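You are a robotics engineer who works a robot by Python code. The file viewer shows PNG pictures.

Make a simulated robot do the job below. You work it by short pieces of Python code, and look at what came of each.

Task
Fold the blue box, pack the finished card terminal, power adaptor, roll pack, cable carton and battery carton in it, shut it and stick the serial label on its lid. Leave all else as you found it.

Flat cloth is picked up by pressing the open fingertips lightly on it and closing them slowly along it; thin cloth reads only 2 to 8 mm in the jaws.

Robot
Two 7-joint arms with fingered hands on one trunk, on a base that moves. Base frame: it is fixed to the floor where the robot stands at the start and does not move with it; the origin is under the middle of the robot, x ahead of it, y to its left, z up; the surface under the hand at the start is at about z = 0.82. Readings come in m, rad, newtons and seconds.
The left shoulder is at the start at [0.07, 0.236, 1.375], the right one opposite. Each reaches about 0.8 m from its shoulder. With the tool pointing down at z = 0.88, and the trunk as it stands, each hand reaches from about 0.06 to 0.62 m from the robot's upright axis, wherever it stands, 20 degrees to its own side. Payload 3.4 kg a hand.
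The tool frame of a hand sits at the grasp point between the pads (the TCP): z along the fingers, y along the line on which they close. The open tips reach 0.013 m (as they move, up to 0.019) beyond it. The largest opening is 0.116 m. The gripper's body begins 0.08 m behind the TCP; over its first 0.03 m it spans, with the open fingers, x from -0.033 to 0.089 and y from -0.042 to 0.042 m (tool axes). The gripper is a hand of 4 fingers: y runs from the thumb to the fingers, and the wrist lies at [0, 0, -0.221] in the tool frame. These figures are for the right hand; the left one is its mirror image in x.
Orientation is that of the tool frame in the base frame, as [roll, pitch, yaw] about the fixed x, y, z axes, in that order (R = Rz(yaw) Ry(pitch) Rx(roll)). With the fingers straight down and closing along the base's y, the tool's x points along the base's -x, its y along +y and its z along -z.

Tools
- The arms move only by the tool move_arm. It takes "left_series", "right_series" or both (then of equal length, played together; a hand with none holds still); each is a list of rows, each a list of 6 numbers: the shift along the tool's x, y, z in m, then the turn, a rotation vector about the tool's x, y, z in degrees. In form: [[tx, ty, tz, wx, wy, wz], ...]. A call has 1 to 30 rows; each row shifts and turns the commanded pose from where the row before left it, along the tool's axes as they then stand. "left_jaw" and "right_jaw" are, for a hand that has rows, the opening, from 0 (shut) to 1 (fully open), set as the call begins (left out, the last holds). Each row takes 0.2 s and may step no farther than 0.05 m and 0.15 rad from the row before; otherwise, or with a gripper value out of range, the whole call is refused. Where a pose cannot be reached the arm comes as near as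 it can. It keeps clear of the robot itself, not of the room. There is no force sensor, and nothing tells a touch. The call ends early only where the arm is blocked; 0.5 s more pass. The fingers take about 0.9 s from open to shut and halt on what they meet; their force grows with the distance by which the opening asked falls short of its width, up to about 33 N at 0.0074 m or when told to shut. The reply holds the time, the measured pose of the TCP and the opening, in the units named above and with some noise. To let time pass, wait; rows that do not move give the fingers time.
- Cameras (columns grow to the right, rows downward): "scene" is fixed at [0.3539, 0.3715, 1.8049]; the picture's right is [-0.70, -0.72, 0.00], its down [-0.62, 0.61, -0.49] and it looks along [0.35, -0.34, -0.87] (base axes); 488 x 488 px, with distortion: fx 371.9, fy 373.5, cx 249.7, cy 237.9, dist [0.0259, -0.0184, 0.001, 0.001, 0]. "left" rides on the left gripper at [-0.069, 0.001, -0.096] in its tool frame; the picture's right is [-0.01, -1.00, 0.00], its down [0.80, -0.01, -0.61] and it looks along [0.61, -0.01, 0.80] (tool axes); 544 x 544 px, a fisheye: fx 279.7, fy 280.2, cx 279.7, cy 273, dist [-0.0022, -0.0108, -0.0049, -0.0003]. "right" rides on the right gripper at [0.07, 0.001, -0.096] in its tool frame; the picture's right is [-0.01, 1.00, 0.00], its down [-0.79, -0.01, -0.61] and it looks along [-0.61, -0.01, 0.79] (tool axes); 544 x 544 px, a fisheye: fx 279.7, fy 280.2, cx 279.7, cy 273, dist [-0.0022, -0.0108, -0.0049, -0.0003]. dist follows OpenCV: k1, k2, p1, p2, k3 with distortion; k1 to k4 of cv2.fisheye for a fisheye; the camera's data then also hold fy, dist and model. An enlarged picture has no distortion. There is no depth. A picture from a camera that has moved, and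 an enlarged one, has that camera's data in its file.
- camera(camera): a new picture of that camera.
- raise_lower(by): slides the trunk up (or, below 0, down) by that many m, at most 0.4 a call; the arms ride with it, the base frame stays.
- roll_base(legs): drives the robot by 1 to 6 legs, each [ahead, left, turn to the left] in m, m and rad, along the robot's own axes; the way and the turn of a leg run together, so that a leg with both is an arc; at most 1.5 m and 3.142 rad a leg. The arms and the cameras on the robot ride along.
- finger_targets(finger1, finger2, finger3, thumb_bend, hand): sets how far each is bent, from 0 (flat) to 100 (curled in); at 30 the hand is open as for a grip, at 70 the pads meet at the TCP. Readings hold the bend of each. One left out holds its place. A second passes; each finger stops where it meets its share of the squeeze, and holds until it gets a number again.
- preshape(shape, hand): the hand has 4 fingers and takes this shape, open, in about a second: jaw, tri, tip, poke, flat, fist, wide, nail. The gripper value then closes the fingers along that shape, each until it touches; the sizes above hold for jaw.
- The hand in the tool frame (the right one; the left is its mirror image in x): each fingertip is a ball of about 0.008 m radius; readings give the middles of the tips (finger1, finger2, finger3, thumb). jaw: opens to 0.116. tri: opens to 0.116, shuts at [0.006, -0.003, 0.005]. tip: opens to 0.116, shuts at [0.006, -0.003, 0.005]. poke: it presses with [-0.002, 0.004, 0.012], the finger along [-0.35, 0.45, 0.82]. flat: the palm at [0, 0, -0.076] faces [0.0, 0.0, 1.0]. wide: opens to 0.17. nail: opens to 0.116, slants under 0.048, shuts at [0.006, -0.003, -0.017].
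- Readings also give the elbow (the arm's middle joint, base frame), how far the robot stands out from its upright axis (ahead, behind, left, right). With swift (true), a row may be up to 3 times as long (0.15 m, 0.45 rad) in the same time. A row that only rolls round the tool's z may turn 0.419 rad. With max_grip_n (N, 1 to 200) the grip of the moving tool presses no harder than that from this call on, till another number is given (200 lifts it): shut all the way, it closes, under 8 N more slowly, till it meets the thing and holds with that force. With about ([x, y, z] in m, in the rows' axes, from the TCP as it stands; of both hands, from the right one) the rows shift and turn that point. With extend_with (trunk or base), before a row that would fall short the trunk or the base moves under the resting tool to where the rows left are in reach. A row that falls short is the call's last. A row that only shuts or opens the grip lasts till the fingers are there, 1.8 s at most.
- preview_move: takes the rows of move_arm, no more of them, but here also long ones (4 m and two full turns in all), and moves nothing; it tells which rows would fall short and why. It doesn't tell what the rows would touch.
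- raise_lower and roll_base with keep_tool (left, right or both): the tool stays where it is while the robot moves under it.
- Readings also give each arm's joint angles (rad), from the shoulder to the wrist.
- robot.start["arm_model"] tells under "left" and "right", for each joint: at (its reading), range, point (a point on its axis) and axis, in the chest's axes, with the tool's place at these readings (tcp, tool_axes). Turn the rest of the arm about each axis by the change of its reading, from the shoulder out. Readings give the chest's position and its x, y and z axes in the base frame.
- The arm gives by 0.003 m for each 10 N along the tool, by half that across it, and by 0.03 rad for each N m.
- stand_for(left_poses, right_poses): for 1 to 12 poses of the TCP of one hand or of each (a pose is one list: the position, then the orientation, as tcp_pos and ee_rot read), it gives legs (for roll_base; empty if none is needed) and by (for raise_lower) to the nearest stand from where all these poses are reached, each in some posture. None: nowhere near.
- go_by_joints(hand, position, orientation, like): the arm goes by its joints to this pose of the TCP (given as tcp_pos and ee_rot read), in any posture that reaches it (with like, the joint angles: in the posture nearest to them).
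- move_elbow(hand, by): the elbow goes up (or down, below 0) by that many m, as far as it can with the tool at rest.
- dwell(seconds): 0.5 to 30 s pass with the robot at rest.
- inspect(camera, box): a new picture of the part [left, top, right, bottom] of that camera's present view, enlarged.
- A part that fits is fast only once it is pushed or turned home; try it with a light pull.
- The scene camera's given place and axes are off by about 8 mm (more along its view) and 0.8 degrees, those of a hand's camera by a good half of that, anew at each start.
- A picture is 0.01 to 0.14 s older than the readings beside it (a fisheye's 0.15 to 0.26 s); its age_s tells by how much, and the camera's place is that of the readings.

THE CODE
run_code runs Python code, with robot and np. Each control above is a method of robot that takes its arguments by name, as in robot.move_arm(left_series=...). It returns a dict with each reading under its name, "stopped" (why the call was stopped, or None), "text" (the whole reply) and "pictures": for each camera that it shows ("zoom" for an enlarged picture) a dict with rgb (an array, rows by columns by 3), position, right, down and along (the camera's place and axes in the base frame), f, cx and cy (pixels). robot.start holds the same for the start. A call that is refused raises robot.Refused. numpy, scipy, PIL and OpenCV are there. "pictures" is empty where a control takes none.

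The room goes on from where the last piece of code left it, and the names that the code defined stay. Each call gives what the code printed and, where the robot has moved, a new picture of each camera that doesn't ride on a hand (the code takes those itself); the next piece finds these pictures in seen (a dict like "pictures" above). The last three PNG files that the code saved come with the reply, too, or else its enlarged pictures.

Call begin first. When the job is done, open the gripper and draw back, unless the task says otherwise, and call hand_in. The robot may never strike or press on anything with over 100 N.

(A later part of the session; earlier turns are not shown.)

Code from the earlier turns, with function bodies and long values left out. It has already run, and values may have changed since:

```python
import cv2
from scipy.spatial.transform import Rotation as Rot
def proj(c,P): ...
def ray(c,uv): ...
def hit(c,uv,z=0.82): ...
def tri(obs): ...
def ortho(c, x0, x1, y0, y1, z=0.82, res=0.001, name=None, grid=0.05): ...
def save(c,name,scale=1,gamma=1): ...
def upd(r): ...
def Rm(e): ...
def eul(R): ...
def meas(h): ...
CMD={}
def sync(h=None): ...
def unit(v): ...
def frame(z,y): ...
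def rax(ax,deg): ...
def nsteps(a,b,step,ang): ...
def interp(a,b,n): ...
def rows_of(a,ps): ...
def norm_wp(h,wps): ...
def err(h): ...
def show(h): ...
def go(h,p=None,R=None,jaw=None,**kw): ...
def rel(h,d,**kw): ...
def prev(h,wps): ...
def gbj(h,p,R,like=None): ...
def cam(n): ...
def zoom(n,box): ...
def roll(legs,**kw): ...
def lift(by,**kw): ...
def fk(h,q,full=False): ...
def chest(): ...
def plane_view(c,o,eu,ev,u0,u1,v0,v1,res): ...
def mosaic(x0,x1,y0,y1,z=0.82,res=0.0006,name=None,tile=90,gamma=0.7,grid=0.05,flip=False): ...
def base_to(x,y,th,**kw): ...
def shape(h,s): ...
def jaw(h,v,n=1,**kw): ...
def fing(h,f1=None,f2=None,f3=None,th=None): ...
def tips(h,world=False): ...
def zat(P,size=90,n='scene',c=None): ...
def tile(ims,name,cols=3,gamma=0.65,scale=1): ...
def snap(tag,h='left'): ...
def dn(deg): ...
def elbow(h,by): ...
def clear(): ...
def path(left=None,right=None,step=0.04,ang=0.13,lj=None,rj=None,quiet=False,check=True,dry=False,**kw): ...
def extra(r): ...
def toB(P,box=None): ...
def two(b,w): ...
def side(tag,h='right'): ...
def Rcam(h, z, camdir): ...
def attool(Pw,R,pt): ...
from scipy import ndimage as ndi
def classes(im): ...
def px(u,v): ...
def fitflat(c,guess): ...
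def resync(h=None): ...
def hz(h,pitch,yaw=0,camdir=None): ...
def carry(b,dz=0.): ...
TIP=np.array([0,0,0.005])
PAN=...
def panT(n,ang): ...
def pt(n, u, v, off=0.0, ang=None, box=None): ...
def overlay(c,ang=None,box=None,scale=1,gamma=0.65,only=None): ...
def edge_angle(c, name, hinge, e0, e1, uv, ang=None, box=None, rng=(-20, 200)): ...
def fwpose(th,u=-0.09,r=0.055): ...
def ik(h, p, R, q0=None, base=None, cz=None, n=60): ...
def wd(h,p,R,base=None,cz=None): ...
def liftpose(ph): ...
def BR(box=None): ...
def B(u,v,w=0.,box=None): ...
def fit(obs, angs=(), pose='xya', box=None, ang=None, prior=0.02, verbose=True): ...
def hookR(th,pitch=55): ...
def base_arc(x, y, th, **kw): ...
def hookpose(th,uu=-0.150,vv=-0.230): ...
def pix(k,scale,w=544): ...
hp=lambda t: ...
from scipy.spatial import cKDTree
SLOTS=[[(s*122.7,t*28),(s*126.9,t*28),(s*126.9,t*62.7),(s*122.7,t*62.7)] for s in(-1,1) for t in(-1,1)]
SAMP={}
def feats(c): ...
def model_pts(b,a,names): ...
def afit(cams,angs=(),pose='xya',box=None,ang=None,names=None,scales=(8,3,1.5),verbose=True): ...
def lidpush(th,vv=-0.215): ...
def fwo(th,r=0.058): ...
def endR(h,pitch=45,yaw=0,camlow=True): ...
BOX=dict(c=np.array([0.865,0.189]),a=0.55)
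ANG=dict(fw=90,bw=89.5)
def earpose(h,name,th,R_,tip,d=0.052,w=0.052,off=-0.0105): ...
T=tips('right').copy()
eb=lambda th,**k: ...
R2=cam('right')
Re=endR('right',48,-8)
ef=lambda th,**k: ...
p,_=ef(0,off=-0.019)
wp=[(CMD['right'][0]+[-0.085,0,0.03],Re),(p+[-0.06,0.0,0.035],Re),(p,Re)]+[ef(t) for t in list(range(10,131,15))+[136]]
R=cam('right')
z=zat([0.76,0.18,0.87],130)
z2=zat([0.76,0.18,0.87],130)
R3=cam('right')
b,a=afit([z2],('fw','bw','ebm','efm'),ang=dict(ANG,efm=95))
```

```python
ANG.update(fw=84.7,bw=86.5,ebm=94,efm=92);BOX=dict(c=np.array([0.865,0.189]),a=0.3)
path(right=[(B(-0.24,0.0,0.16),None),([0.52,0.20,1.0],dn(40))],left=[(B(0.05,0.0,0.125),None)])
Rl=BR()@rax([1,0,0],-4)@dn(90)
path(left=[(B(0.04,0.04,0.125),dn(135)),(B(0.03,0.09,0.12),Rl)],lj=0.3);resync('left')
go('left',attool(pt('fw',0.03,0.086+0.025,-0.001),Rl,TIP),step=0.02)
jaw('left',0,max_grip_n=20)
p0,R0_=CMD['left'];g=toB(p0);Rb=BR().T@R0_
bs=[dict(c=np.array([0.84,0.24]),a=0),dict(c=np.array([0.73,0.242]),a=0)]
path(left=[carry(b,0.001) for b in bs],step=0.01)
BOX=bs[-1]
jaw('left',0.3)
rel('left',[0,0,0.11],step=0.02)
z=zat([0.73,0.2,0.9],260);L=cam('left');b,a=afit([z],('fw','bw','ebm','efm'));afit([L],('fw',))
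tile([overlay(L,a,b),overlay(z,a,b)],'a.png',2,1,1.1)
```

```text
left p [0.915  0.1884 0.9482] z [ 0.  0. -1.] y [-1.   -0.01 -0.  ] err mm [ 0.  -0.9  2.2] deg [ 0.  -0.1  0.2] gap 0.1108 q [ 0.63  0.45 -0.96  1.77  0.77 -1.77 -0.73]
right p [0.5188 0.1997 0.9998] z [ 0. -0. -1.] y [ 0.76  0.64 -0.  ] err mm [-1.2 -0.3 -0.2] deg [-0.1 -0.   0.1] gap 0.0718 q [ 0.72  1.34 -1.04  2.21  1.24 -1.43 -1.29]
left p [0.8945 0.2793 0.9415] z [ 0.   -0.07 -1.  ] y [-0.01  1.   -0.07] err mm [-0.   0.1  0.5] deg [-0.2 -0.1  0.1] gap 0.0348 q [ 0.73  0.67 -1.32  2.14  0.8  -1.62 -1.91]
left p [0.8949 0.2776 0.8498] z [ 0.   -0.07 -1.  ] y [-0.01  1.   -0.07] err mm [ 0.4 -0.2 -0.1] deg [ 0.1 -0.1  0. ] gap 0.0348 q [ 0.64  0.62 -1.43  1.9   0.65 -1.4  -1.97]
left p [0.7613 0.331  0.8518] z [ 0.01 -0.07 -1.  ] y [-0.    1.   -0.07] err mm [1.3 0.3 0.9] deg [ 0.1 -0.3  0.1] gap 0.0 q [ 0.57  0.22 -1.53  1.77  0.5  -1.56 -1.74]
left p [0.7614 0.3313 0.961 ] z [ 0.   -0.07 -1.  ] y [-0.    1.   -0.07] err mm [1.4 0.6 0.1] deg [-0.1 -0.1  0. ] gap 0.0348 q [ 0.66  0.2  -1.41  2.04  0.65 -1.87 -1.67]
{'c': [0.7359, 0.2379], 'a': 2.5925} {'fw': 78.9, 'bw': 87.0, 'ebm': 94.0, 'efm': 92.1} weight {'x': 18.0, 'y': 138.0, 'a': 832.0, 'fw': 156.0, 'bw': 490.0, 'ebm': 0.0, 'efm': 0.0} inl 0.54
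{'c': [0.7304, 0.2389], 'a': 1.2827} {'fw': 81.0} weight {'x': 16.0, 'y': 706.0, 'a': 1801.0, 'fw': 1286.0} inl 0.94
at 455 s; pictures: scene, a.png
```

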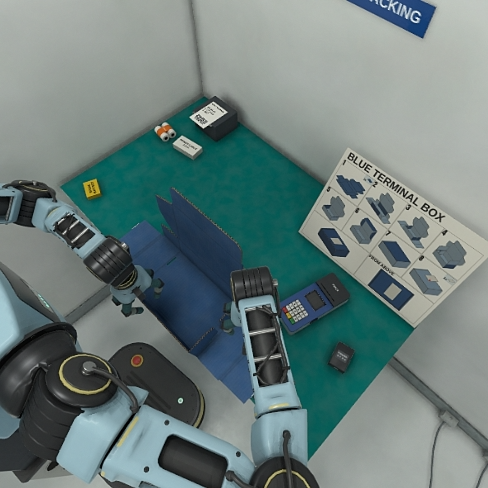

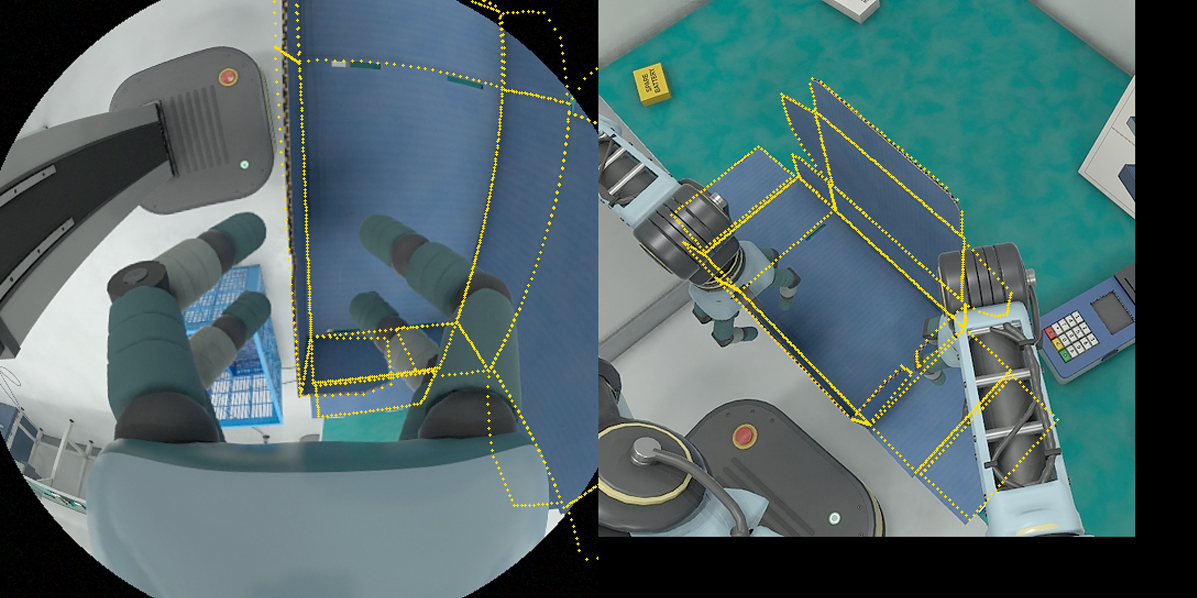

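```python
BOX=dict(c=np.array([0.732,0.238]),a=1.5);ANG.update(fw=81,bw=87)
path(left=[([0.95,0.30,1.0],dn(120))])
base_to(0.73,0.68,np.radians(-90));print(clear())
VIEWS=[]
def grab(n):
    c=dict(cam(n));c['name']=n;c['tool']=meas(n)[1] if n!='scene' else np.eye(3);VIEWS.append(c);return c
def view(h,p,R_):
    go(h,p,R_,quiet=True);upd(robot.dwell(seconds=0.5));return grab(h)
jaw('left',1);jaw('right',1)
view('left',[0.98,0.25,0.97],endR('left',65));print(clear())
view('left',[1.0,0.28,0.97],dn(135))
view('left',[0.93,0.28,1.0],dn(180))
view('left',[0.80,0.27,0.99],dn(200))
view('left',[0.80,0.27,1.0],dn(265))
go('left',[1.05,0.33,0.98],dn(180))
view('right',[0.47,0.25,0.97],endR('right',65))
view('right',[0.47,0.28,0.97],dn(45))
view('right',[0.53,0.28,1.0],dn(0))
view('right',[0.66,0.27,0.99],dn(-20))
view('right',[0.66,0.27,1.0],dn(-85))
go('right',[0.33,0.42,0.98],dn(0))
for P,s in(([0.73,0.2,0.9],270),([0.6,0.22,0.85],130),([0.88,0.22,0.85],130),([0.73,0.14,1.03],170)):
    c=dict(zat(P,s));c['name']='scene';c['tool']=np.eye(3);VIEWS.append(c)
b,a=afit(VIEWS[-4:],('fw','bw','ebm','efm','lid'))
for c in VIEWS[:10]: afit([c],(),box=b,ang=a)
tile([overlay(c,a,b) for c in VIEWS[:11]],'a.png',4,1,0.65)
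```

```text
left p [0.9518 0.3006 0.9982] z [-0.  0. -1.] y [-0.5   0.87  0.  ] err mm [ 1.8  0.6 -1.8] deg [ 0.   0.3 -0.1] gap 0.0348 q [ 0.7   0.89 -1.1   2.34  1.02 -1.72 -1.48]
base [0.7288, 0.6813, -1.555] stopped None out [0.423, 0.263, 0.503, 0.565]
0.128
0.082
left p [1.0533 0.3323 0.981 ] z [ 0.   -0.01 -1.  ] y [-1.  0. -0.] err mm [3.3 2.3 1. ] deg [-0.4 -0.1 -0. ] gap 0.1155 q [ 0.7   1.44 -1.1   2.2   1.24 -1.31 -0.8 ]
right p [0.3276 0.4202 0.9817] z [ 0.  0. -1.] y [ 1.   -0.01  0.  ] err mm [-2.4  0.2  1.7] deg [ 0.1 -0.2 -0.3] gap 0.1158 q [ 0.55  1.97 -1.22  2.35  1.36 -0.88 -1.02]
{'c': [0.7342, 0.2403], 'a': 1.6989} {'fw': 82.0, 'bw': 89.6, 'ebm': 94.2, 'efm': 91.2, 'lid': -3.4} weight {'x': 553.0, 'y': 1710.0, 'a': 7396.0, 'fw': 1619.0, 'bw': 15727.0, 'ebm': 194.0, 'efm': 108.0, 'lid': 8101.0} inl 0.86
{'c': [0.7395, 0.238], 'a': 1.976} {} weight {'x': 82.0, 'y': 64.0, 'a': 1157.0} inl 0.85
{'c': [0.7414, 0.2445], 'a': 0.9991} {} weight {'x': 32.0, 'y': 79.0, 'a': 706.0} inl 0.91
{'c': [0.7375, 0.2447], 'a': 1.2343} {} weight {'x': 76.0, 'y': 532.0, 'a': 2875.0} inl 0.92
{'c': [0.7316, 0.2454], 'a': 1.3472} {} weight {'x': 12.0, 'y': 567.0, 'a': 1699.0} inl 0.85
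{'c': [0.732, 0.2428], 'a': 1.2297} {} weight {'x': 12.0, 'y': 485.0, 'a': 980.0} inl 0.82
{'c': [0.7256, 0.2361], 'a': 1.5099} {} weight {'x': 57.0, 'y': 59.0, 'a': 699.0} inl 0.48
{'c': [0.7299, 0.2356], 'a': 3.879} {} weight {'x': 17.0, 'y': 11.0, 'a': 25.0} inl 0.34
{'c': [0.7322, 0.2435], 'a': 1.7992} {} weight {'x': 100.0, 'y': 295.0, 'a': 723.0} inl 0.69
{'c': [0.7324, 0.2427], 'a': 1.7118} {} weight {'x': 81.0, 'y': 526.0, 'a': 941.0} inl 0.84
{'c': [0.7275, 0.2414], 'a': 1.4537} {} weight {'x': 10.0, 'y': 358.0, 'a': 319.0} inl 0.83
at 493 s; pictures: scene, a.png
```

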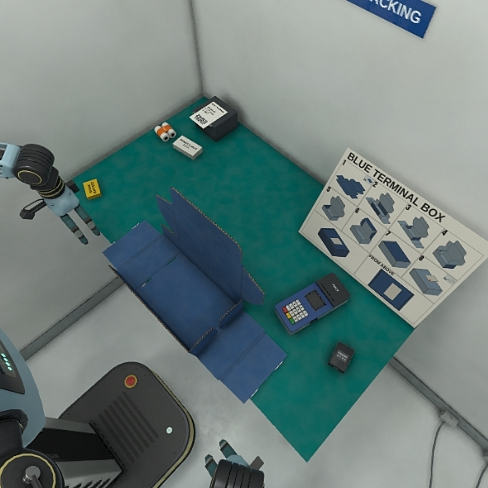

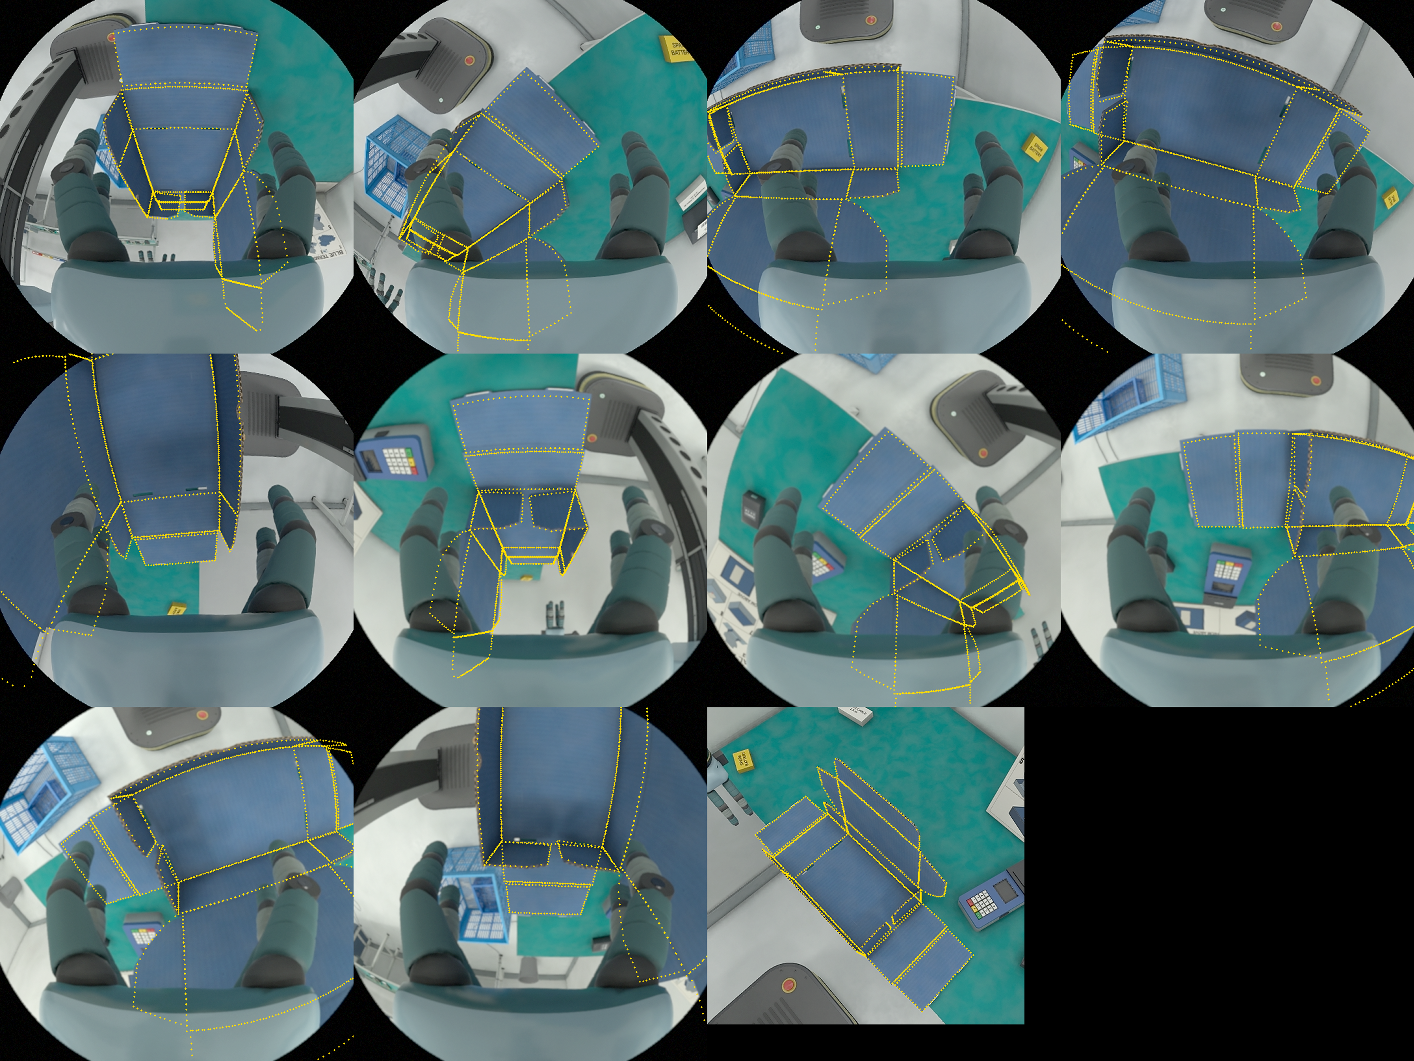

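```python
def feats(c,N=900):
    im=cv2.GaussianBlur(np.ascontiguousarray(c['rgb']).astype(np.float32),(0,0),0.8)+1;r,g,b=im[...,0],im[...,1],im[...,2]
    blue=(b>1.17*g)&(b>1.4*r)&(b>20);blue=ndi.binary_opening(blue,iterations=1)
    green=(g>0.98*b)&(g>2.0*r)&(g>45)
    grey=(np.abs(b-r)<0.14*g)&(g>120)
    brown=(r>1.12*b)&(r>0.98*g)&(r<1.5*g)&(b>0.4*r)&(r<170)
    D=ndi.binary_dilation
    f=(brown&D(blue,iterations=4))|(D(blue)&D(green))|(D(blue,iterations=2)&D(grey,iterations=2)&~grey&~blue)
    j,i=np.nonzero(f);F=np.c_[i,j].astype(float)
    if len(F)>N: F=F[np.random.default_rng(0).choice(len(F),N,replace=False)]
    return F
def corr(c,x,T,name):
    # x: 3 mm shift + 3 deg turn, in the tool's (or base) axes
    c=dict(c);Rw=T@Rot.from_rotvec(np.radians(x[3:6])).as_matrix()@T.T
    c['position']=c['position']+T@x[:3]/1e3
    for k in('right','down','along'): c[k]=Rw@c[k]
    return c
angs=('fw','bw','ebm','efm','lid');FS=[feats(c) for c in VIEWS];names=list(PAN)
def unx(x):
    b=dict(c=x[:2]/1e3,a=float(x[2]));a=dict(zip(angs,x[3:8]));s=1+x[8]/100
    M=(model_pts(b,a,names)-B(0,0,0,b))*s+B(0,0,0,b)
    cal=dict(scene=x[9:15],left=x[15:21],right=x[21:27])
    return M,[corr(c,cal[c['name']],c['tool'],c['name']) for c in VIEWS],b,a,cal
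x=np.r_[734,240,1.5,82,87,94,91,0,0,np.zeros(18)];xp=x.copy()
sig=np.r_[50,50,10,10,10,10,10,1,1,[6,6,8,.6,.6,.6],[3,3,3,.35,.35,.35]*2]
for sc in(6,4,2.5,1.5,1.2):
  for it in range(3):
    M,cs,*_=unx(x);pert=[unx(x+0.05*e)[:2] for e in np.eye(len(x))];JJ=[];rs=[];ww=[]
    for k,(c,f) in enumerate(zip(cs,FS)):
        uv=proj(c,M);d,i=cKDTree(uv).query(f);i=np.clip(i,1,len(M)-2)
        ta=uv[i+1]-uv[i];tb=uv[i]-uv[i-1];t_=np.where((np.linalg.norm(ta,axis=1)<np.linalg.norm(tb,axis=1))[:,None]&(np.linalg.norm(ta,axis=1)>1e-6)[:,None],ta,tb)
        nn=np.c_[-t_[:,1],t_[:,0]];nn/=np.linalg.norm(nn,axis=1)[:,None]+1e-9
        mm=np.linalg.norm(M[i]-c['position'],axis=1)/c['f']*1e3
        rs.append(((f-uv[i])*nn).sum(1)*mm);ww.append(1/(1+(d*mm/sc)**2)**2)
        JJ.append(np.stack([((proj(pc[k],pm[i])-uv[i])*nn).sum(1)*mm/0.05 for pm,pc in pert],1))
    J=np.vstack(JJ);r_=np.concatenate(rs);w=np.concatenate(ww)/40
    H=J.T@(J*w[:,None])+np.diag(1/sig**2);x=x+np.linalg.solve(H,J.T@(w*r_)+(xp-x)/sig**2)
M,cs,b,a,CAL=unx(x);print(b,a,x[8]);print(CAL);print(np.sqrt(np.diag(np.linalg.inv(H))).round(2));print([round((w_>0.25).mean(),2) for w_ in ww])
for c in cs: afit([c],(),box=b,ang=a,scales=(2,1.5))
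```

```text
{'c': array([0.7327, 0.2404]), 'a': 1.6436236199022318} {'fw': np.float64(83.04742617336143), 'bw': np.float64(87.46805530151416), 'ebm': np.float64(94.12231186205538), 'efm': np.float64(92.18246579314615), 'lid': np.float64(-0.6990340609049928)} 1.2738557919492244
{'scene': array([-3.8919,  0.1243,  8.6947,  0.0346,  0.0397, -0.0927]), 'left': array([ 3.8899,  1.8502, -0.8557, -0.0502,  0.0154, -0.2687]), 'right': array([-2.9713, -0.0539,  2.0686, -0.1363,  0.0244, -0.1672])}
[0.3  0.32 0.08 0.27 0.42 0.64 0.82 0.56 0.17 2.79 3.52 2.91 0.21 0.17 0.11 0.76 0.88 0.99 0.18 0.17 0.12 0.74 0.86 0.99 0.18 0.17 0.1 ]
[np.float64(0.3), np.float64(0.4), np.float64(0.58), np.float64(0.67), np.float64(0.79), np.float64(0.53), np.float64(0.3), np.float64(0.36), np.float64(0.45), np.float64(0.52), np.float64(0.47), np.float64(0.81), np.float64(0.91), np.float64(0.8)]
{'c': [0.7355, 0.2434], 'a': 1.0517} {} weight {'x': 92.0, 'y': 119.0, 'a': 1630.0} inl 0.44
{'c': [0.7373, 0.2425], 'a': 1.5258} {} weight {'x': 70.0, 'y': 182.0, 'a': 2590.0} inl 0.42
{'c': [0.736, 0.2414], 'a': 1.3867} {} weight {'x': 82.0, 'y': 433.0, 'a': 3108.0} inl 0.76
{'c': [0.7337, 0.2423], 'a': 1.5078} {} weight {'x': 31.0, 'y': 489.0, 'a': 1887.0} inl 0.76
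{'c': [0.7337, 0.2421], 'a': 1.4017} {} weight {'x': 38.0, 'y': 446.0, 'a': 1760.0} inl 0.74
{'c': [0.729, 0.2408], 'a': 1.3854} {} weight {'x': 131.0, 'y': 225.0, 'a': 2042.0} inl 0.56
{'c': [0.7276, 0.2409], 'a': 1.7231} {} weight {'x': 63.0, 'y': 208.0, 'a': 2828.0} inl 0.39
{'c': [0.7308, 0.2428], 'a': 1.8297} {} weight {'x': 57.0, 'y': 231.0, 'a': 1521.0} inl 0.44
{'c': [0.7325, 0.2414], 'a': 1.8929} {} weight {'x': 55.0, 'y': 318.0, 'a': 1442.0} inl 0.53
{'c': [0.7327, 0.2417], 'a': 1.7569} {} weight {'x': 32.0, 'y': 286.0, 'a': 438.0} inl 0.46
{'c': [0.7296, 0.242], 'a': 1.7783} {} weight {'x': 54.0, 'y': 380.0, 'a': 3029.0} inl 0.55
{'c': [0.7313, 0.2411], 'a': 1.5711} {} weight {'x': 259.0, 'y': 328.0, 'a': 2346.0} inl 0.77
{'c': [0.7325, 0.2409], 'a': 1.6782} {} weight {'x': 59.0, 'y': 364.0, 'a': 1696.0} inl 0.51
{'c': [0.731, 0.2405], 'a': 2.064} {} weight {'x': 84.0, 'y': 274.0, 'a': 1321.0} inl 0.49
at 493 s; pictures: none, as the robot has not moved
```

```python
K=1.012
for s,k in((-1,'m'),(1,'p')):
    par,h,_=PAN['in'+k]
    PAN['in'+k]=(par,h,[(s*217.7,-82.5),(s*295.7,-79.5)]+[(s*u,v) for u,v in((295.7,-62),(298.7,-59.5),(298.7,-31),(295.7,-28.5),(295.7,28.5),(298.7,31),(298.7,59.5),(295.7,62))]+[(s*295.7,79.5),(s*217.7,82.5)])
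PAN={n:(par,None if h is None else((h[0][0]*K,h[0][1]*K),h[1]),[(u*K,v*K) for u,v in poly]) for n,(par,h,poly) in PAN.items()}
SLOTS=[[(u*K,v*K) for u,v in s] for s in SLOTS]
for n,(par,h,poly) in PAN.items():
    pts=[]
    for pl in [poly]+(SLOTS if n=='base' else []):
        P=np.array(pl,float)
        for p,q in zip(P,np.roll(P,-1,0)): pts.append(np.linspace(p,q,max(2,int(np.linalg.norm(p-q)/0.7))))
    P=np.vstack(pts)/1e3;SAMP[n]=np.c_[P,np.full(len(P),-0.001)]
x[8]=0
for sc in(4,2.5,1.5,1.2):
  for it in range(3):
    M,cs,*_=unx(x);pert=[unx(x+0.05*e)[:2] for e in np.eye(len(x))];JJ=[];rs=[];ww=[]
    for k,(c,f) in enumerate(zip(cs,FS)):
        uv=proj(c,M);d,i=cKDTree(uv).query(f);i=np.clip(i,1,len(M)-2)
        ta=uv[i+1]-uv[i];tb=uv[i]-uv[i-1];t_=np.where((np.linalg.norm(ta,axis=1)<np.linalg.norm(tb,axis=1))[:,None]&(np.linalg.norm(ta,axis=1)>1e-6)[:,None],ta,tb)
        nn=np.c_[-t_[:,1],t_[:,0]];nn/=np.linalg.norm(nn,axis=1)[:,None]+1e-9
        mm=np.linalg.norm(M[i]-c['position'],axis=1)/c['f']*1e3
        rs.append(((f-uv[i])*nn).sum(1)*mm);ww.append(1/(1+(d*mm/sc)**2)**2)
        JJ.append(np.stack([((proj(pc[k],pm[i])-uv[i])*nn).sum(1)*mm/0.05 for pm,pc in pert],1))
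    J=np.vstack(JJ);r_=np.concatenate(rs);w=np.concatenate(ww)/40
    H=J.T@(J*w[:,None])+np.diag(1/sig**2);x=x+np.linalg.solve(H,J.T@(w*r_)+(xp-x)/sig**2)
M,cs,b,a,CAL=unx(x);print(b,a,x[8]);print(CAL);print([round(float((w_>0.25).mean()),2) for w_ in ww])
tile([overlay(cs[i],a,b) for i in(0,2,5,7,11,12)],'a.png',3,1,0.95)
```

```text
{'c': array([0.7327, 0.2405]), 'a': 1.636769229931416} {'fw': np.float64(83.00034928390014), 'bw': np.float64(87.4183353760837), 'ebm': np.float64(94.00347356627775), 'efm': np.float64(92.0321230944126), 'lid': np.float64(-0.7052364864158489)} 0.008582849531165546
{'scene': array([-4.2868, -0.1347,  8.8434,  0.0588,  0.0244, -0.09  ]), 'left': array([ 3.7302,  1.9091, -0.8301,  0.0196,  0.0399, -0.2295]), 'right': array([-2.9013, -0.1903,  2.0196, -0.133 ,  0.0366, -0.1943])}
[0.29, 0.4, 0.56, 0.67, 0.77, 0.41, 0.3, 0.35, 0.45, 0.52, 0.45, 0.8, 0.91, 0.8]
at 493 s; pictures: a.png
```

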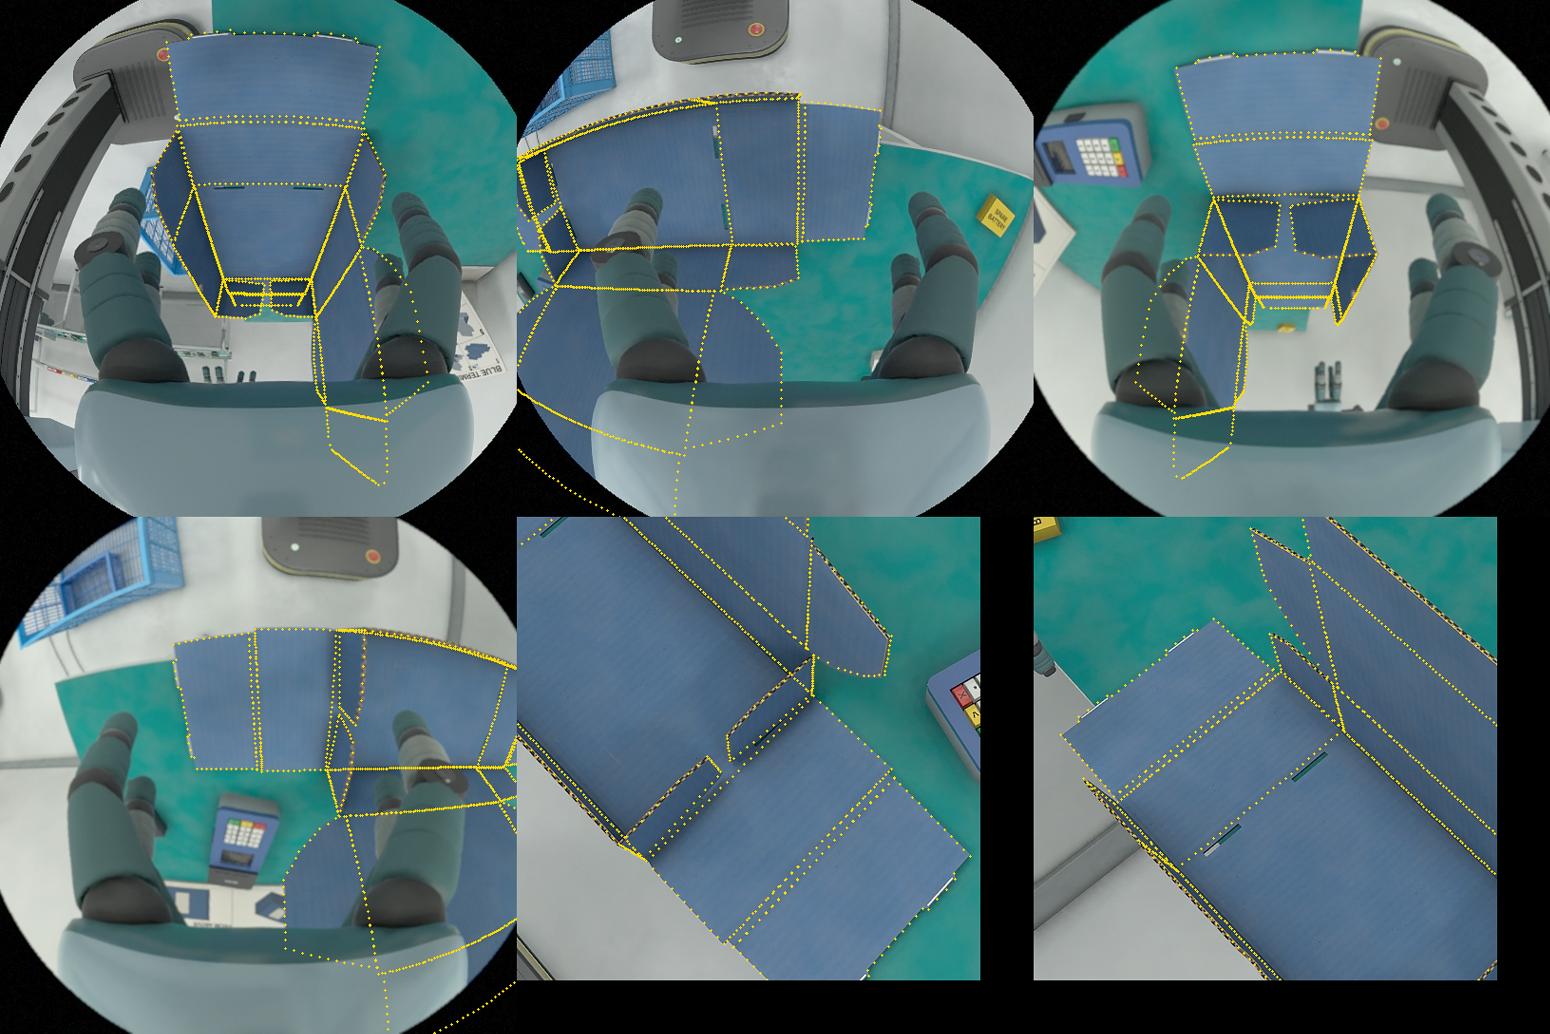

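```python
BOX=b;ANG={k:float(v) for k,v in a.items()};ANG['lid']=0;ANG['bw']=87
def fixc(c,n): return corr(c,CAL[n],np.eye(3) if n=='scene' else meas(n)[1],n)
def cam(n): return fixc(robot.camera(camera=n)['pictures'][n],n)
def zoom(n,box): return fixc(robot.inspect(camera=n,box=[int(b) for b in box])['pictures']['zoom'],n)
S0=fixc(robot.start['pictures']['scene'],'scene')
path(right=[([0.58,0.33,0.99],dn(0))],left=[([1.02,0.33,0.98],dn(140))])
base_to(0.69,0.63,np.radians(-88));print(clear())
path(right=[(B(-0.035,0.0,0.125),dn(BOX['a']))],rj=0.8);resync()
go('right',B(-0.035,0.0,0.006),step=0.02)
path(left=[(B(0.26,0.0,0.12),endR('left',55,10))],lj=0.62);print(clear());resync('left')
def earpose(h,name,th,R_,tip,d=0.052,w=0.052,off=-0.0105):
    s=-1 if name[2]=='m' else 1;t=1 if name[1]=='f' else -1
    return attool(pt(name,s*(0.130+d),t*(0.087+w),off,dict(ANG,**{name:th})),R_,tip),R_
T=tips('left').copy();Re=endR('left',48,12);print(T,Re)
# upper-inner finger on the back / front side
W_=T@Re.T;up=[i for i in range(4) if W_[i,2]>W_[:,2].mean()];ib=min(up,key=lambda i:W_[i,1]);if_=max(up,key=lambda i:W_[i,1]);print(ib,if_)
eb=lambda th,**k:earpose('left','ebp',th,Re,T[ib],**k)
p,_=eb(0,off=-0.019)
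wp=[(p+[0.06,0.0,0.035],Re),(p,Re)]+[eb(t) for t in list(range(10,131,15))+[135]]
path(left=wp,dry=True)
path(left=wp[:2],step=0.02);print(clear())
path(left=wp[2:],step=0.012)
path(left=[eb(t) for t in(120,105,90,75)],step=0.012)
z2=zat([0.82,0.22,0.87],160);L=cam('left');b,a=afit([z2,L],('fw','bw','ebp'),ang=dict(ANG,ebp=93))
tile([overlay(L,a,b),overlay(z2,a,b)],'a.png',2,0.9,1)
```

```text
left p [1.0201 0.3315 0.9805] z [ 0.01 -0.   -1.  ] y [-0.77  0.64 -0.01] err mm [0.1 1.5 0.5] deg [-0.1 -0.3  0.1] gap 0.1155 q [ 0.72  1.34 -1.11  2.23  1.2  -1.39 -1.4 ]
right p [0.5765 0.3278 0.9908] z [ 0.  0. -1.] y [ 1.   -0.01  0.  ] err mm [-3.5 -2.2  0.8] deg [ 0.1 -0.2 -0.3] gap 0.1158 q [ 0.75  0.89 -1.12  2.23  1.05 -1.68 -0.35]
base [0.6907, 0.6268, -1.54] stopped None out [0.42, 0.263, 0.565, 0.502]
0.104
right p [0.6977 0.2393 0.9481] z [-0.01 -0.   -1.  ] y [ 1.    0.03 -0.01] err mm [-0.  -0.2  2.1] deg [-0.1  0.4  0. ] gap 0.0924 q [ 0.84  0.29 -1.28  1.72  0.88 -1.7  -0.29]
right p [0.6985 0.2422 0.8348] z [ 0.  0. -1.] y [1.   0.03 0.  ] err mm [0.8 2.7 7.8] deg [ 0.1 -0.3 -0.1] gap 0.0912 q [ 0.72  0.23 -1.38  1.43  0.75 -1.42 -0.39]
left p [0.9913 0.2482 0.9432] z [-0.57 -0.12 -0.82] y [-0.2   0.98  0.  ] err mm [-1.3  0.3  2.2] deg [-0.   0.3  0.1] gap 0.0727 q [ 0.55  1.42 -1.11  1.82  1.96 -0.82 -2.93]
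0.102
[[-0.0195  0.0433  0.0052]
 [ 0.0187  0.0448  0.005 ]
 [ 0.0191 -0.0435  0.0048]
 [-0.0189 -0.0432  0.0054]] [[-0.7222 -0.2358 -0.6503]
 [-0.1752  0.9718 -0.1578]
 [ 0.6691  0.     -0.7431]]
2 1
14 ['left hand would fall short: row 2 (row 2: joint 7 at its end (1 is at the shoulder); short by 0.01 m and 0.017 rad; another posture of the arm reaches the last pose; with extend_with the robot looks for a place from which the rows are in reach)']
Traceback (most recent call last):
  File "code65", line 22, in <module>
    path(left=wp[:2],step=0.02);print(clear())
    ~~~~^^^^^^^^^^^^^^^^^^^^^^^
  File "code19", line 22, in path
    raise RuntimeError('PREVIEW(%d rows) %s'%(len(idx),msg))
RuntimeError: PREVIEW(8 rows) ['left hand would fall short: row 4 (row 4: joint 7 at its end (1 is at the shoulder); short by 0.012 m and 0.017 rad; another posture of the arm reaches the last pose; with extend_with the robot looks for a place from which the rows are in reach)']
at 506 s; pictures: scene
```

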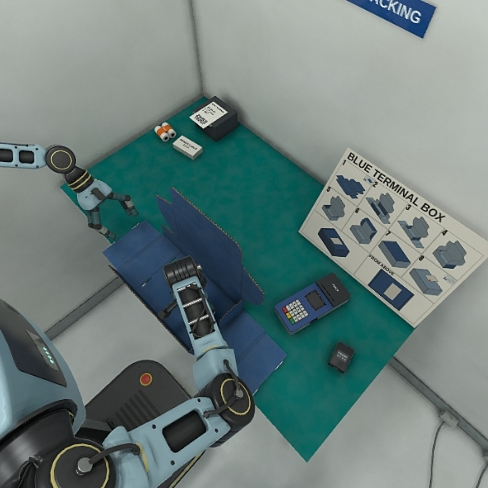

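```python
Re=endR('left',50,22)
eb=lambda th,**k:earpose('left','ebp',th,Re,T[ib],**k)
p,_=eb(0,off=-0.021)
wp=[(p+[0.055,0.008,0.035],Re),(p,Re)]+[eb(t) for t in list(range(10,131,15))+[135]]
if path(left=wp,dry=True):
    path(left=wp[:2],step=0.02);print(clear())
    path(left=wp[2:],step=0.012)
    path(left=[eb(t) for t in(120,105,90,75)],step=0.012)
    z2=zat([0.82,0.22,0.87],160);L=cam('left');b,a=afit([z2,L],('fw','bw','ebp'),ang=dict(ANG,ebp=93))
    tile([overlay(L,a,b),overlay(z2,a,b)],'a.png',2,0.9,1)
```

```text
in reach
left p [0.9154 0.182  0.8615] z [-0.59 -0.26 -0.77] y [-0.4   0.92 -0.01] err mm [-1.1 -1.  -0.7] deg [-0.3 -0.1 -0. ] gap 0.0727 q [ 0.58  1.03 -1.22  1.55  1.81 -0.59 -2.73]
0.142
left p [0.8354 0.243  0.8656] z [-0.59 -0.26 -0.77] y [-0.4   0.92 -0.01] err mm [ 2.8 -1.1  0. ] deg [-0.3 -0.1 -0.1] gap 0.0723 q [ 0.51  1.04 -1.3   1.86  1.25 -0.46 -2.15]
left p [0.8867 0.2501 0.8647] z [-0.59 -0.26 -0.77] y [-0.4   0.92 -0.  ] err mm [ 1.5  0.2 -1.1] deg [-0.2 -0.1 -0.2] gap 0.0723 q [ 0.48  1.17 -1.28  1.84  1.56 -0.43 -2.47]
{'c': [0.7314, 0.2371], 'a': 1.6006} {'fw': 80.7, 'bw': 88.4, 'ebp': 90.0} weight {'x': 196.0, 'y': 734.0, 'a': 2219.0, 'fw': 708.0, 'bw': 6220.0, 'ebp': 28.0} inl 0.79
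at 514 s; pictures: scene, a.png
```

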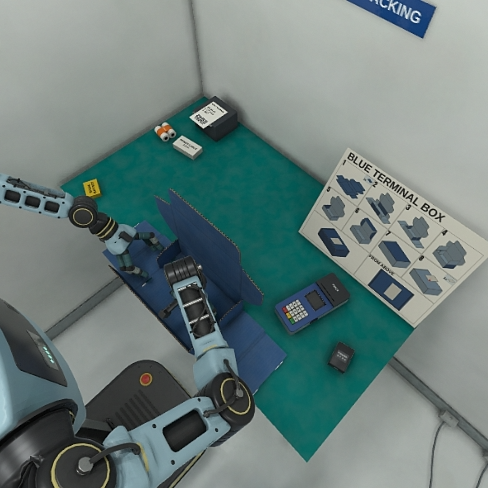

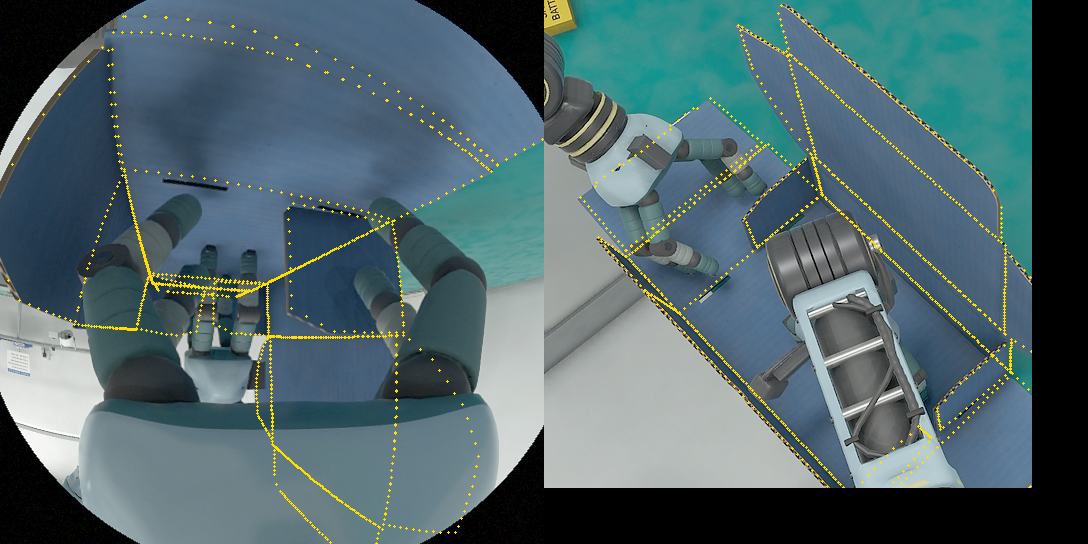

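```python
BOX=b;ANG.update(fw=81,bw=88.4,ebp=90)
Re=endR('left',50,18)
ef=lambda th,**k:earpose('left','efp',th,Re,T[if_],**k)
p,_=ef(0,off=-0.02)
wp=[(CMD['left'][0]+[0.085,0.01,0.04],Re),(p+[0.055,0.008,0.035],Re),(p,Re)]+[ef(t) for t in list(range(10,131,15))+[138]]
if path(left=wp,dry=True):
    path(left=wp[:3],step=0.02);print(clear())
    path(left=wp[3:],step=0.012)
    path(left=[ef(t) for t in(120,105,90,75)],step=0.012)
    ANG['efp']=93
    path(left=[earpose('left','ebp',t,Re,T[ib],d=0.056) for t in(85,105,122,138,122,105,80)]+[(B(0.21,0.01,0.075),Re)],step=0.012)
    z2=zat([0.82,0.22,0.87],160);L=cam('left');b,a=afit([z2,L],('fw','bw','ebp','efp'),ang=dict(ANG,ebp=93))
    tile([overlay(L,a,b),overlay(z2,a,b)],'a.png',2,0.9,1)
```

```text
in reach
left p [0.9413 0.3184 0.8607] z [-0.6  -0.21 -0.77] y [-0.33  0.94 -0.  ] err mm [-0.4 -1.3  0.5] deg [-0.1 -0.3 -0.2] gap 0.0723 q [-0.52  0.96 -0.15  1.9   1.49 -0.82 -2.87]
0.135
left p [0.8593 0.2573 0.8675] z [-0.6  -0.21 -0.77] y [-0.33  0.94 -0.  ] err mm [ 0.2  0.  -2.2] deg [-0.1 -0.3 -0.2] gap 0.0718 q [-0.14  0.78 -0.42  1.86  1.21 -0.92 -2.57]
left p [0.9151 0.2531 0.8702] z [-0.6  -0.22 -0.77] y [-0.33  0.94 -0.01] err mm [ 0.9  0.2 -0.4] deg [-0.2 -0.5 -0.1] gap 0.0723 q [-0.18  0.87 -0.32  1.8   1.39 -0.93 -2.74]
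left p [0.9414 0.2523 0.895 ] z [-0.6  -0.22 -0.77] y [-0.33  0.94 -0.01] err mm [ 0.3 -0.6 -1. ] deg [-0.2 -0.5 -0.1] gap 0.0718 q [-0.22  0.95 -0.24  1.83  1.48 -0.96 -2.76]
{'c': [0.7324, 0.2405], 'a': 1.7092} {'fw': 78.4, 'bw': 85.6, 'ebp': 95.5, 'efp': 101.0} weight {'x': 172.0, 'y': 571.0, 'a': 1975.0, 'fw': 492.0, 'bw': 6539.0, 'ebp': 17.0, 'efp': 23.0} inl 0.62
at 529 s; pictures: scene, a.png
```

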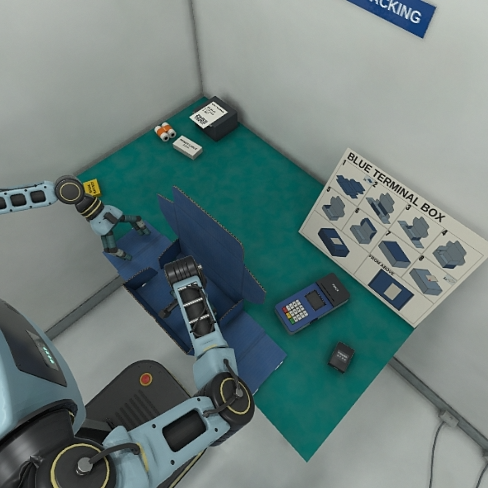

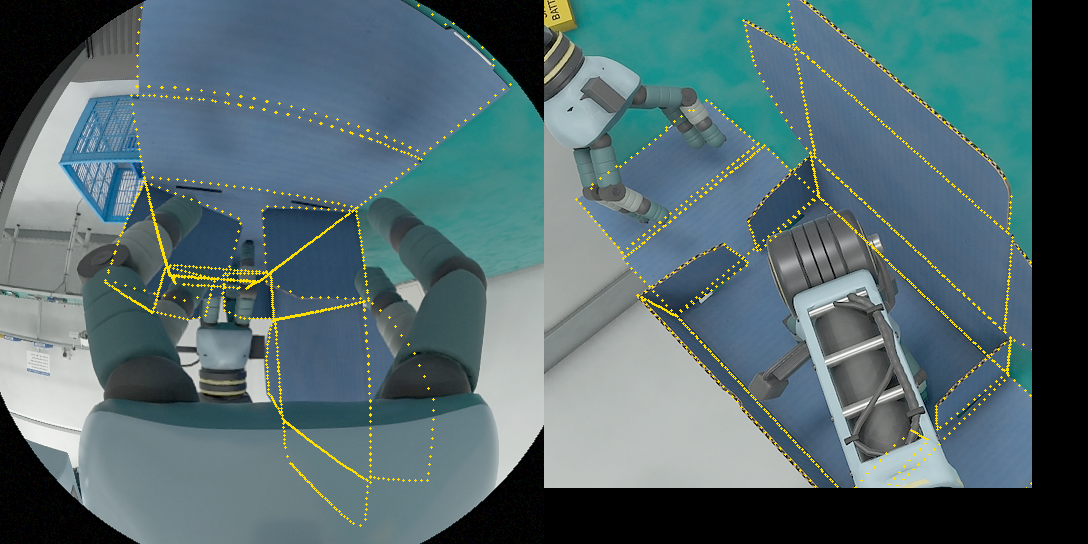

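```python
BOX=b;ANG.update(fw=78.5,bw=85.6,ebp=95.5,efp=101)
Rl=BR()@rax([0,1,0],10)@rax([1,0,0],-5)@dn(90);print(Rl)
path(left=[(B(0.2,0.04,0.13),Rl),(B(0.085,0.10,0.125),Rl)],lj=0.3);resync('left');T=tips('left').copy();OUT=T[:2].mean(0)
def fwo(th,r=0.062): return attool(pt('fw',0.08,0.087+r,-0.0105,dict(fw=th)),Rl,OUT),Rl
p,_=fwo(70)
path(left=[(p+[0,0,0.05],Rl),(p,Rl),fwo(85),fwo(94)],step=0.01)
L=cam('left');afit([L],('fw',),ang=dict(ANG,fw=91))
path(left=[fwo(80)],step=0.01);L2=cam('left');b,a=afit([L2],('fw',),ang=dict(ANG,fw=88))
z2=zat([0.75,0.22,0.87],200);afit([z2],('fw','bw'),ang=a)
tile([overlay(L2,a,b),overlay(z2,a,b)],'a.png',2,0.9,1)
```

```text
[[-0.9844 -0.0448 -0.1703]
 [-0.0294  0.9953 -0.0923]
 [ 0.1736 -0.0858 -0.9811]]
left p [0.8176 0.3435 0.9452] z [-0.17 -0.1  -0.98] y [-0.04  1.   -0.09] err mm [ 3.3  0.5 -0.8] deg [-0.2 -0.1 -0.1] gap 0.0346 q [ 0.09  0.76 -0.78  2.38  0.61 -1.61 -2.07]
left p [0.8094 0.3105 0.8883] z [-0.17 -0.09 -0.98] y [-0.04  1.   -0.09] err mm [-1.9 -0.4 -1.1] deg [-0.1 -0.2 -0.2] gap 0.0351 q [ 0.13  0.67 -0.84  2.13  0.56 -1.48 -2.16]
{'c': [0.7321, 0.2411], 'a': 1.5341} {'fw': 91.3} weight {'x': 307.0, 'y': 262.0, 'a': 1187.0, 'fw': 84.0} inl 0.90
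left p [0.8079 0.3254 0.8856] z [-0.17 -0.1  -0.98] y [-0.04  0.99 -0.09] err mm [-2.9 -0.4 -0.7] deg [-0.3 -0.  -0.1] gap 0.0346 q [ 0.09  0.69 -0.86  2.17  0.53 -1.46 -2.14]
{'c': [0.7313, 0.2422], 'a': 1.7797} {'fw': 89.6} weight {'x': 327.0, 'y': 291.0, 'a': 1491.0, 'fw': 405.0} inl 0.89
{'c': [0.7328, 0.2427], 'a': 1.628} {'fw': 90.8, 'bw': 85.2} weight {'x': 65.0, 'y': 506.0, 'a': 1654.0, 'fw': 440.0, 'bw': 6244.0} inl 0.77
at 536 s; pictures: scene, a.png
```

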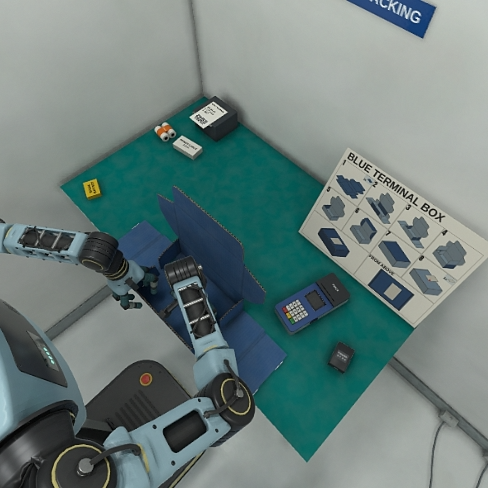

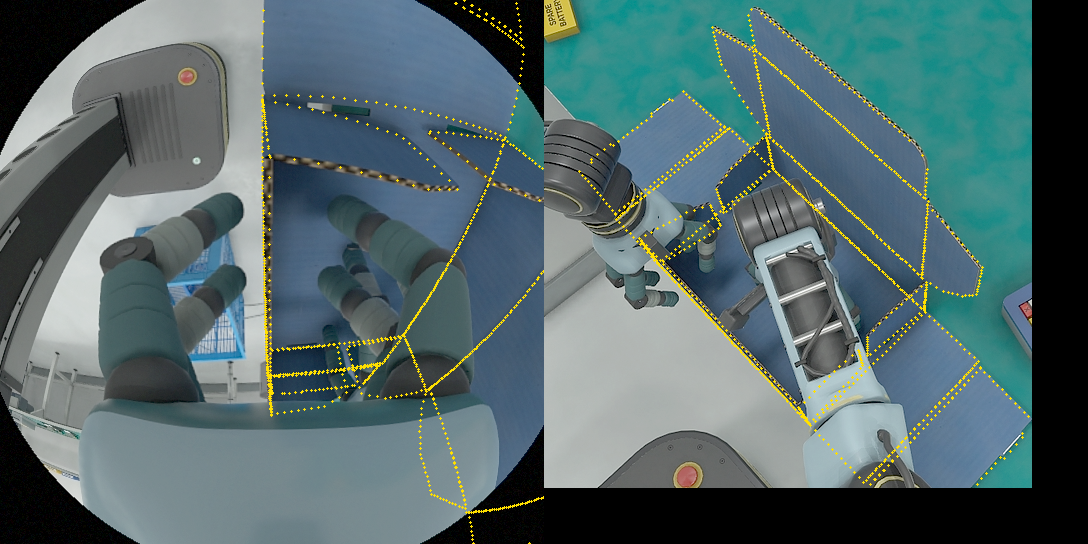

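```python
BOX=dict(c=np.array([0.7322,0.2424]),a=1.68);ANG.update(fw=90,bw=85.2)
go('left',B(0.08,0.07,0.064),jaw=0.55);T=tips('left').copy()
W_=T@Rl.T;i=max((2,3),key=lambda i:W_[i,0])
path(left=[(attool(B(0.098,0.025,0.056),Rl,T[i]),Rl),(attool(B(0.115,0.025,0.056),Rl,T[i]),Rl),(attool(B(0.098,0.025,0.056),Rl,T[i]),Rl)],step=0.008)
L=cam('left');b,a=afit([L],('fw','efp','ebp'),ang=dict(ANG,efp=95))
rel('left',[0.01,0,0.08],step=0.02)
Re=endR('left',45,22);T=tips('left').copy()
wg=lambda th,off=-0.0105:(attool(pt('wingp',0.165,-0.262,off,dict(bw=th)),Re,T[2]),Re)
p,_=wg(85,-0.02)
path(left=[(B(0.24,0.0,0.15),Re),(p+[0.07,0.012,0.0],Re),(p,Re),wg(87),wg(89.5)],step=0.02)
p,_=wg(89,-0.02);path(left=[(p,Re),(p+[0.07,0.012,0.0],Re)],step=0.02)
z2=zat([0.75,0.22,0.87],230);b,a=afit([z2],('fw','bw','efp','ebp','efm','ebm'),ang=dict(ANG,bw=88,efp=95))
tile([overlay(L,a,b),overlay(z2,a,b)],'a.png',2,0.9,1)
```

```text
left p [0.8068 0.3149 0.8849] z [-0.17 -0.09 -0.98] y [-0.04  1.   -0.09] err mm [-3.3  0.2 -0.1] deg [-0.1 -0.1 -0.1] gap 0.0632 q [ 0.12  0.68 -0.85  2.13  0.55 -1.46 -2.15]
left p [0.807  0.3073 0.8822] z [-0.17 -0.1  -0.98] y [-0.04  1.   -0.09] err mm [-2.9 -2.   0.1] deg [-0.2 -0.2 -0. ] gap 0.0635 q [ 0.14  0.67 -0.86  2.1   0.55 -1.45 -2.16]
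{'c': [0.7303, 0.2417], 'a': 1.5445} {'fw': 89.1, 'efp': 96.4, 'ebp': 94.9} weight {'x': 327.0, 'y': 277.0, 'a': 1120.0, 'fw': 477.0, 'efp': 104.0, 'ebp': 184.0} inl 0.95
left p [0.8141 0.3063 0.9604] z [-0.17 -0.1  -0.98] y [-0.04  1.   -0.09] err mm [-5.8 -3.  -1.7] deg [-0.2 -0.2 -0. ] gap 0.0636 q [ 0.2   0.7  -0.76  2.31  0.69 -1.67 -2.1 ]
left p [0.8935 0.1905 0.9845] z [-0.65 -0.28 -0.71] y [-0.4   0.92 -0.  ] err mm [-5.7 -1.7 -0.5] deg [ 0.  -0.1 -0.1] gap 0.0642 q [ 0.02  0.89 -0.26  1.93  1.43 -1.07 -2.46]
left p [0.9661 0.1932 0.9823] z [-0.64 -0.29 -0.71] y [-0.4   0.91 -0.  ] err mm [-3.4 -0.  -2.4] deg [-0.1 -0.4  0.1] gap 0.0636 q [-0.08  0.97 -0.11  1.81  1.62 -1.11 -2.68]
{'c': [0.7328, 0.2395], 'a': 1.5992} {'fw': 88.2, 'bw': 87.0, 'efp': 100.2, 'ebp': 94.4, 'efm': 92.0, 'ebm': 94.0} weight {'x': 58.0, 'y': 397.0, 'a': 1336.0, 'fw': 395.0, 'bw': 2223.0, 'efp': 2.0, 'ebp': 0.0, 'efm': 0.0, 'ebm': 0.0} inl 0.59
at 547 s; pictures: scene, a.png
```

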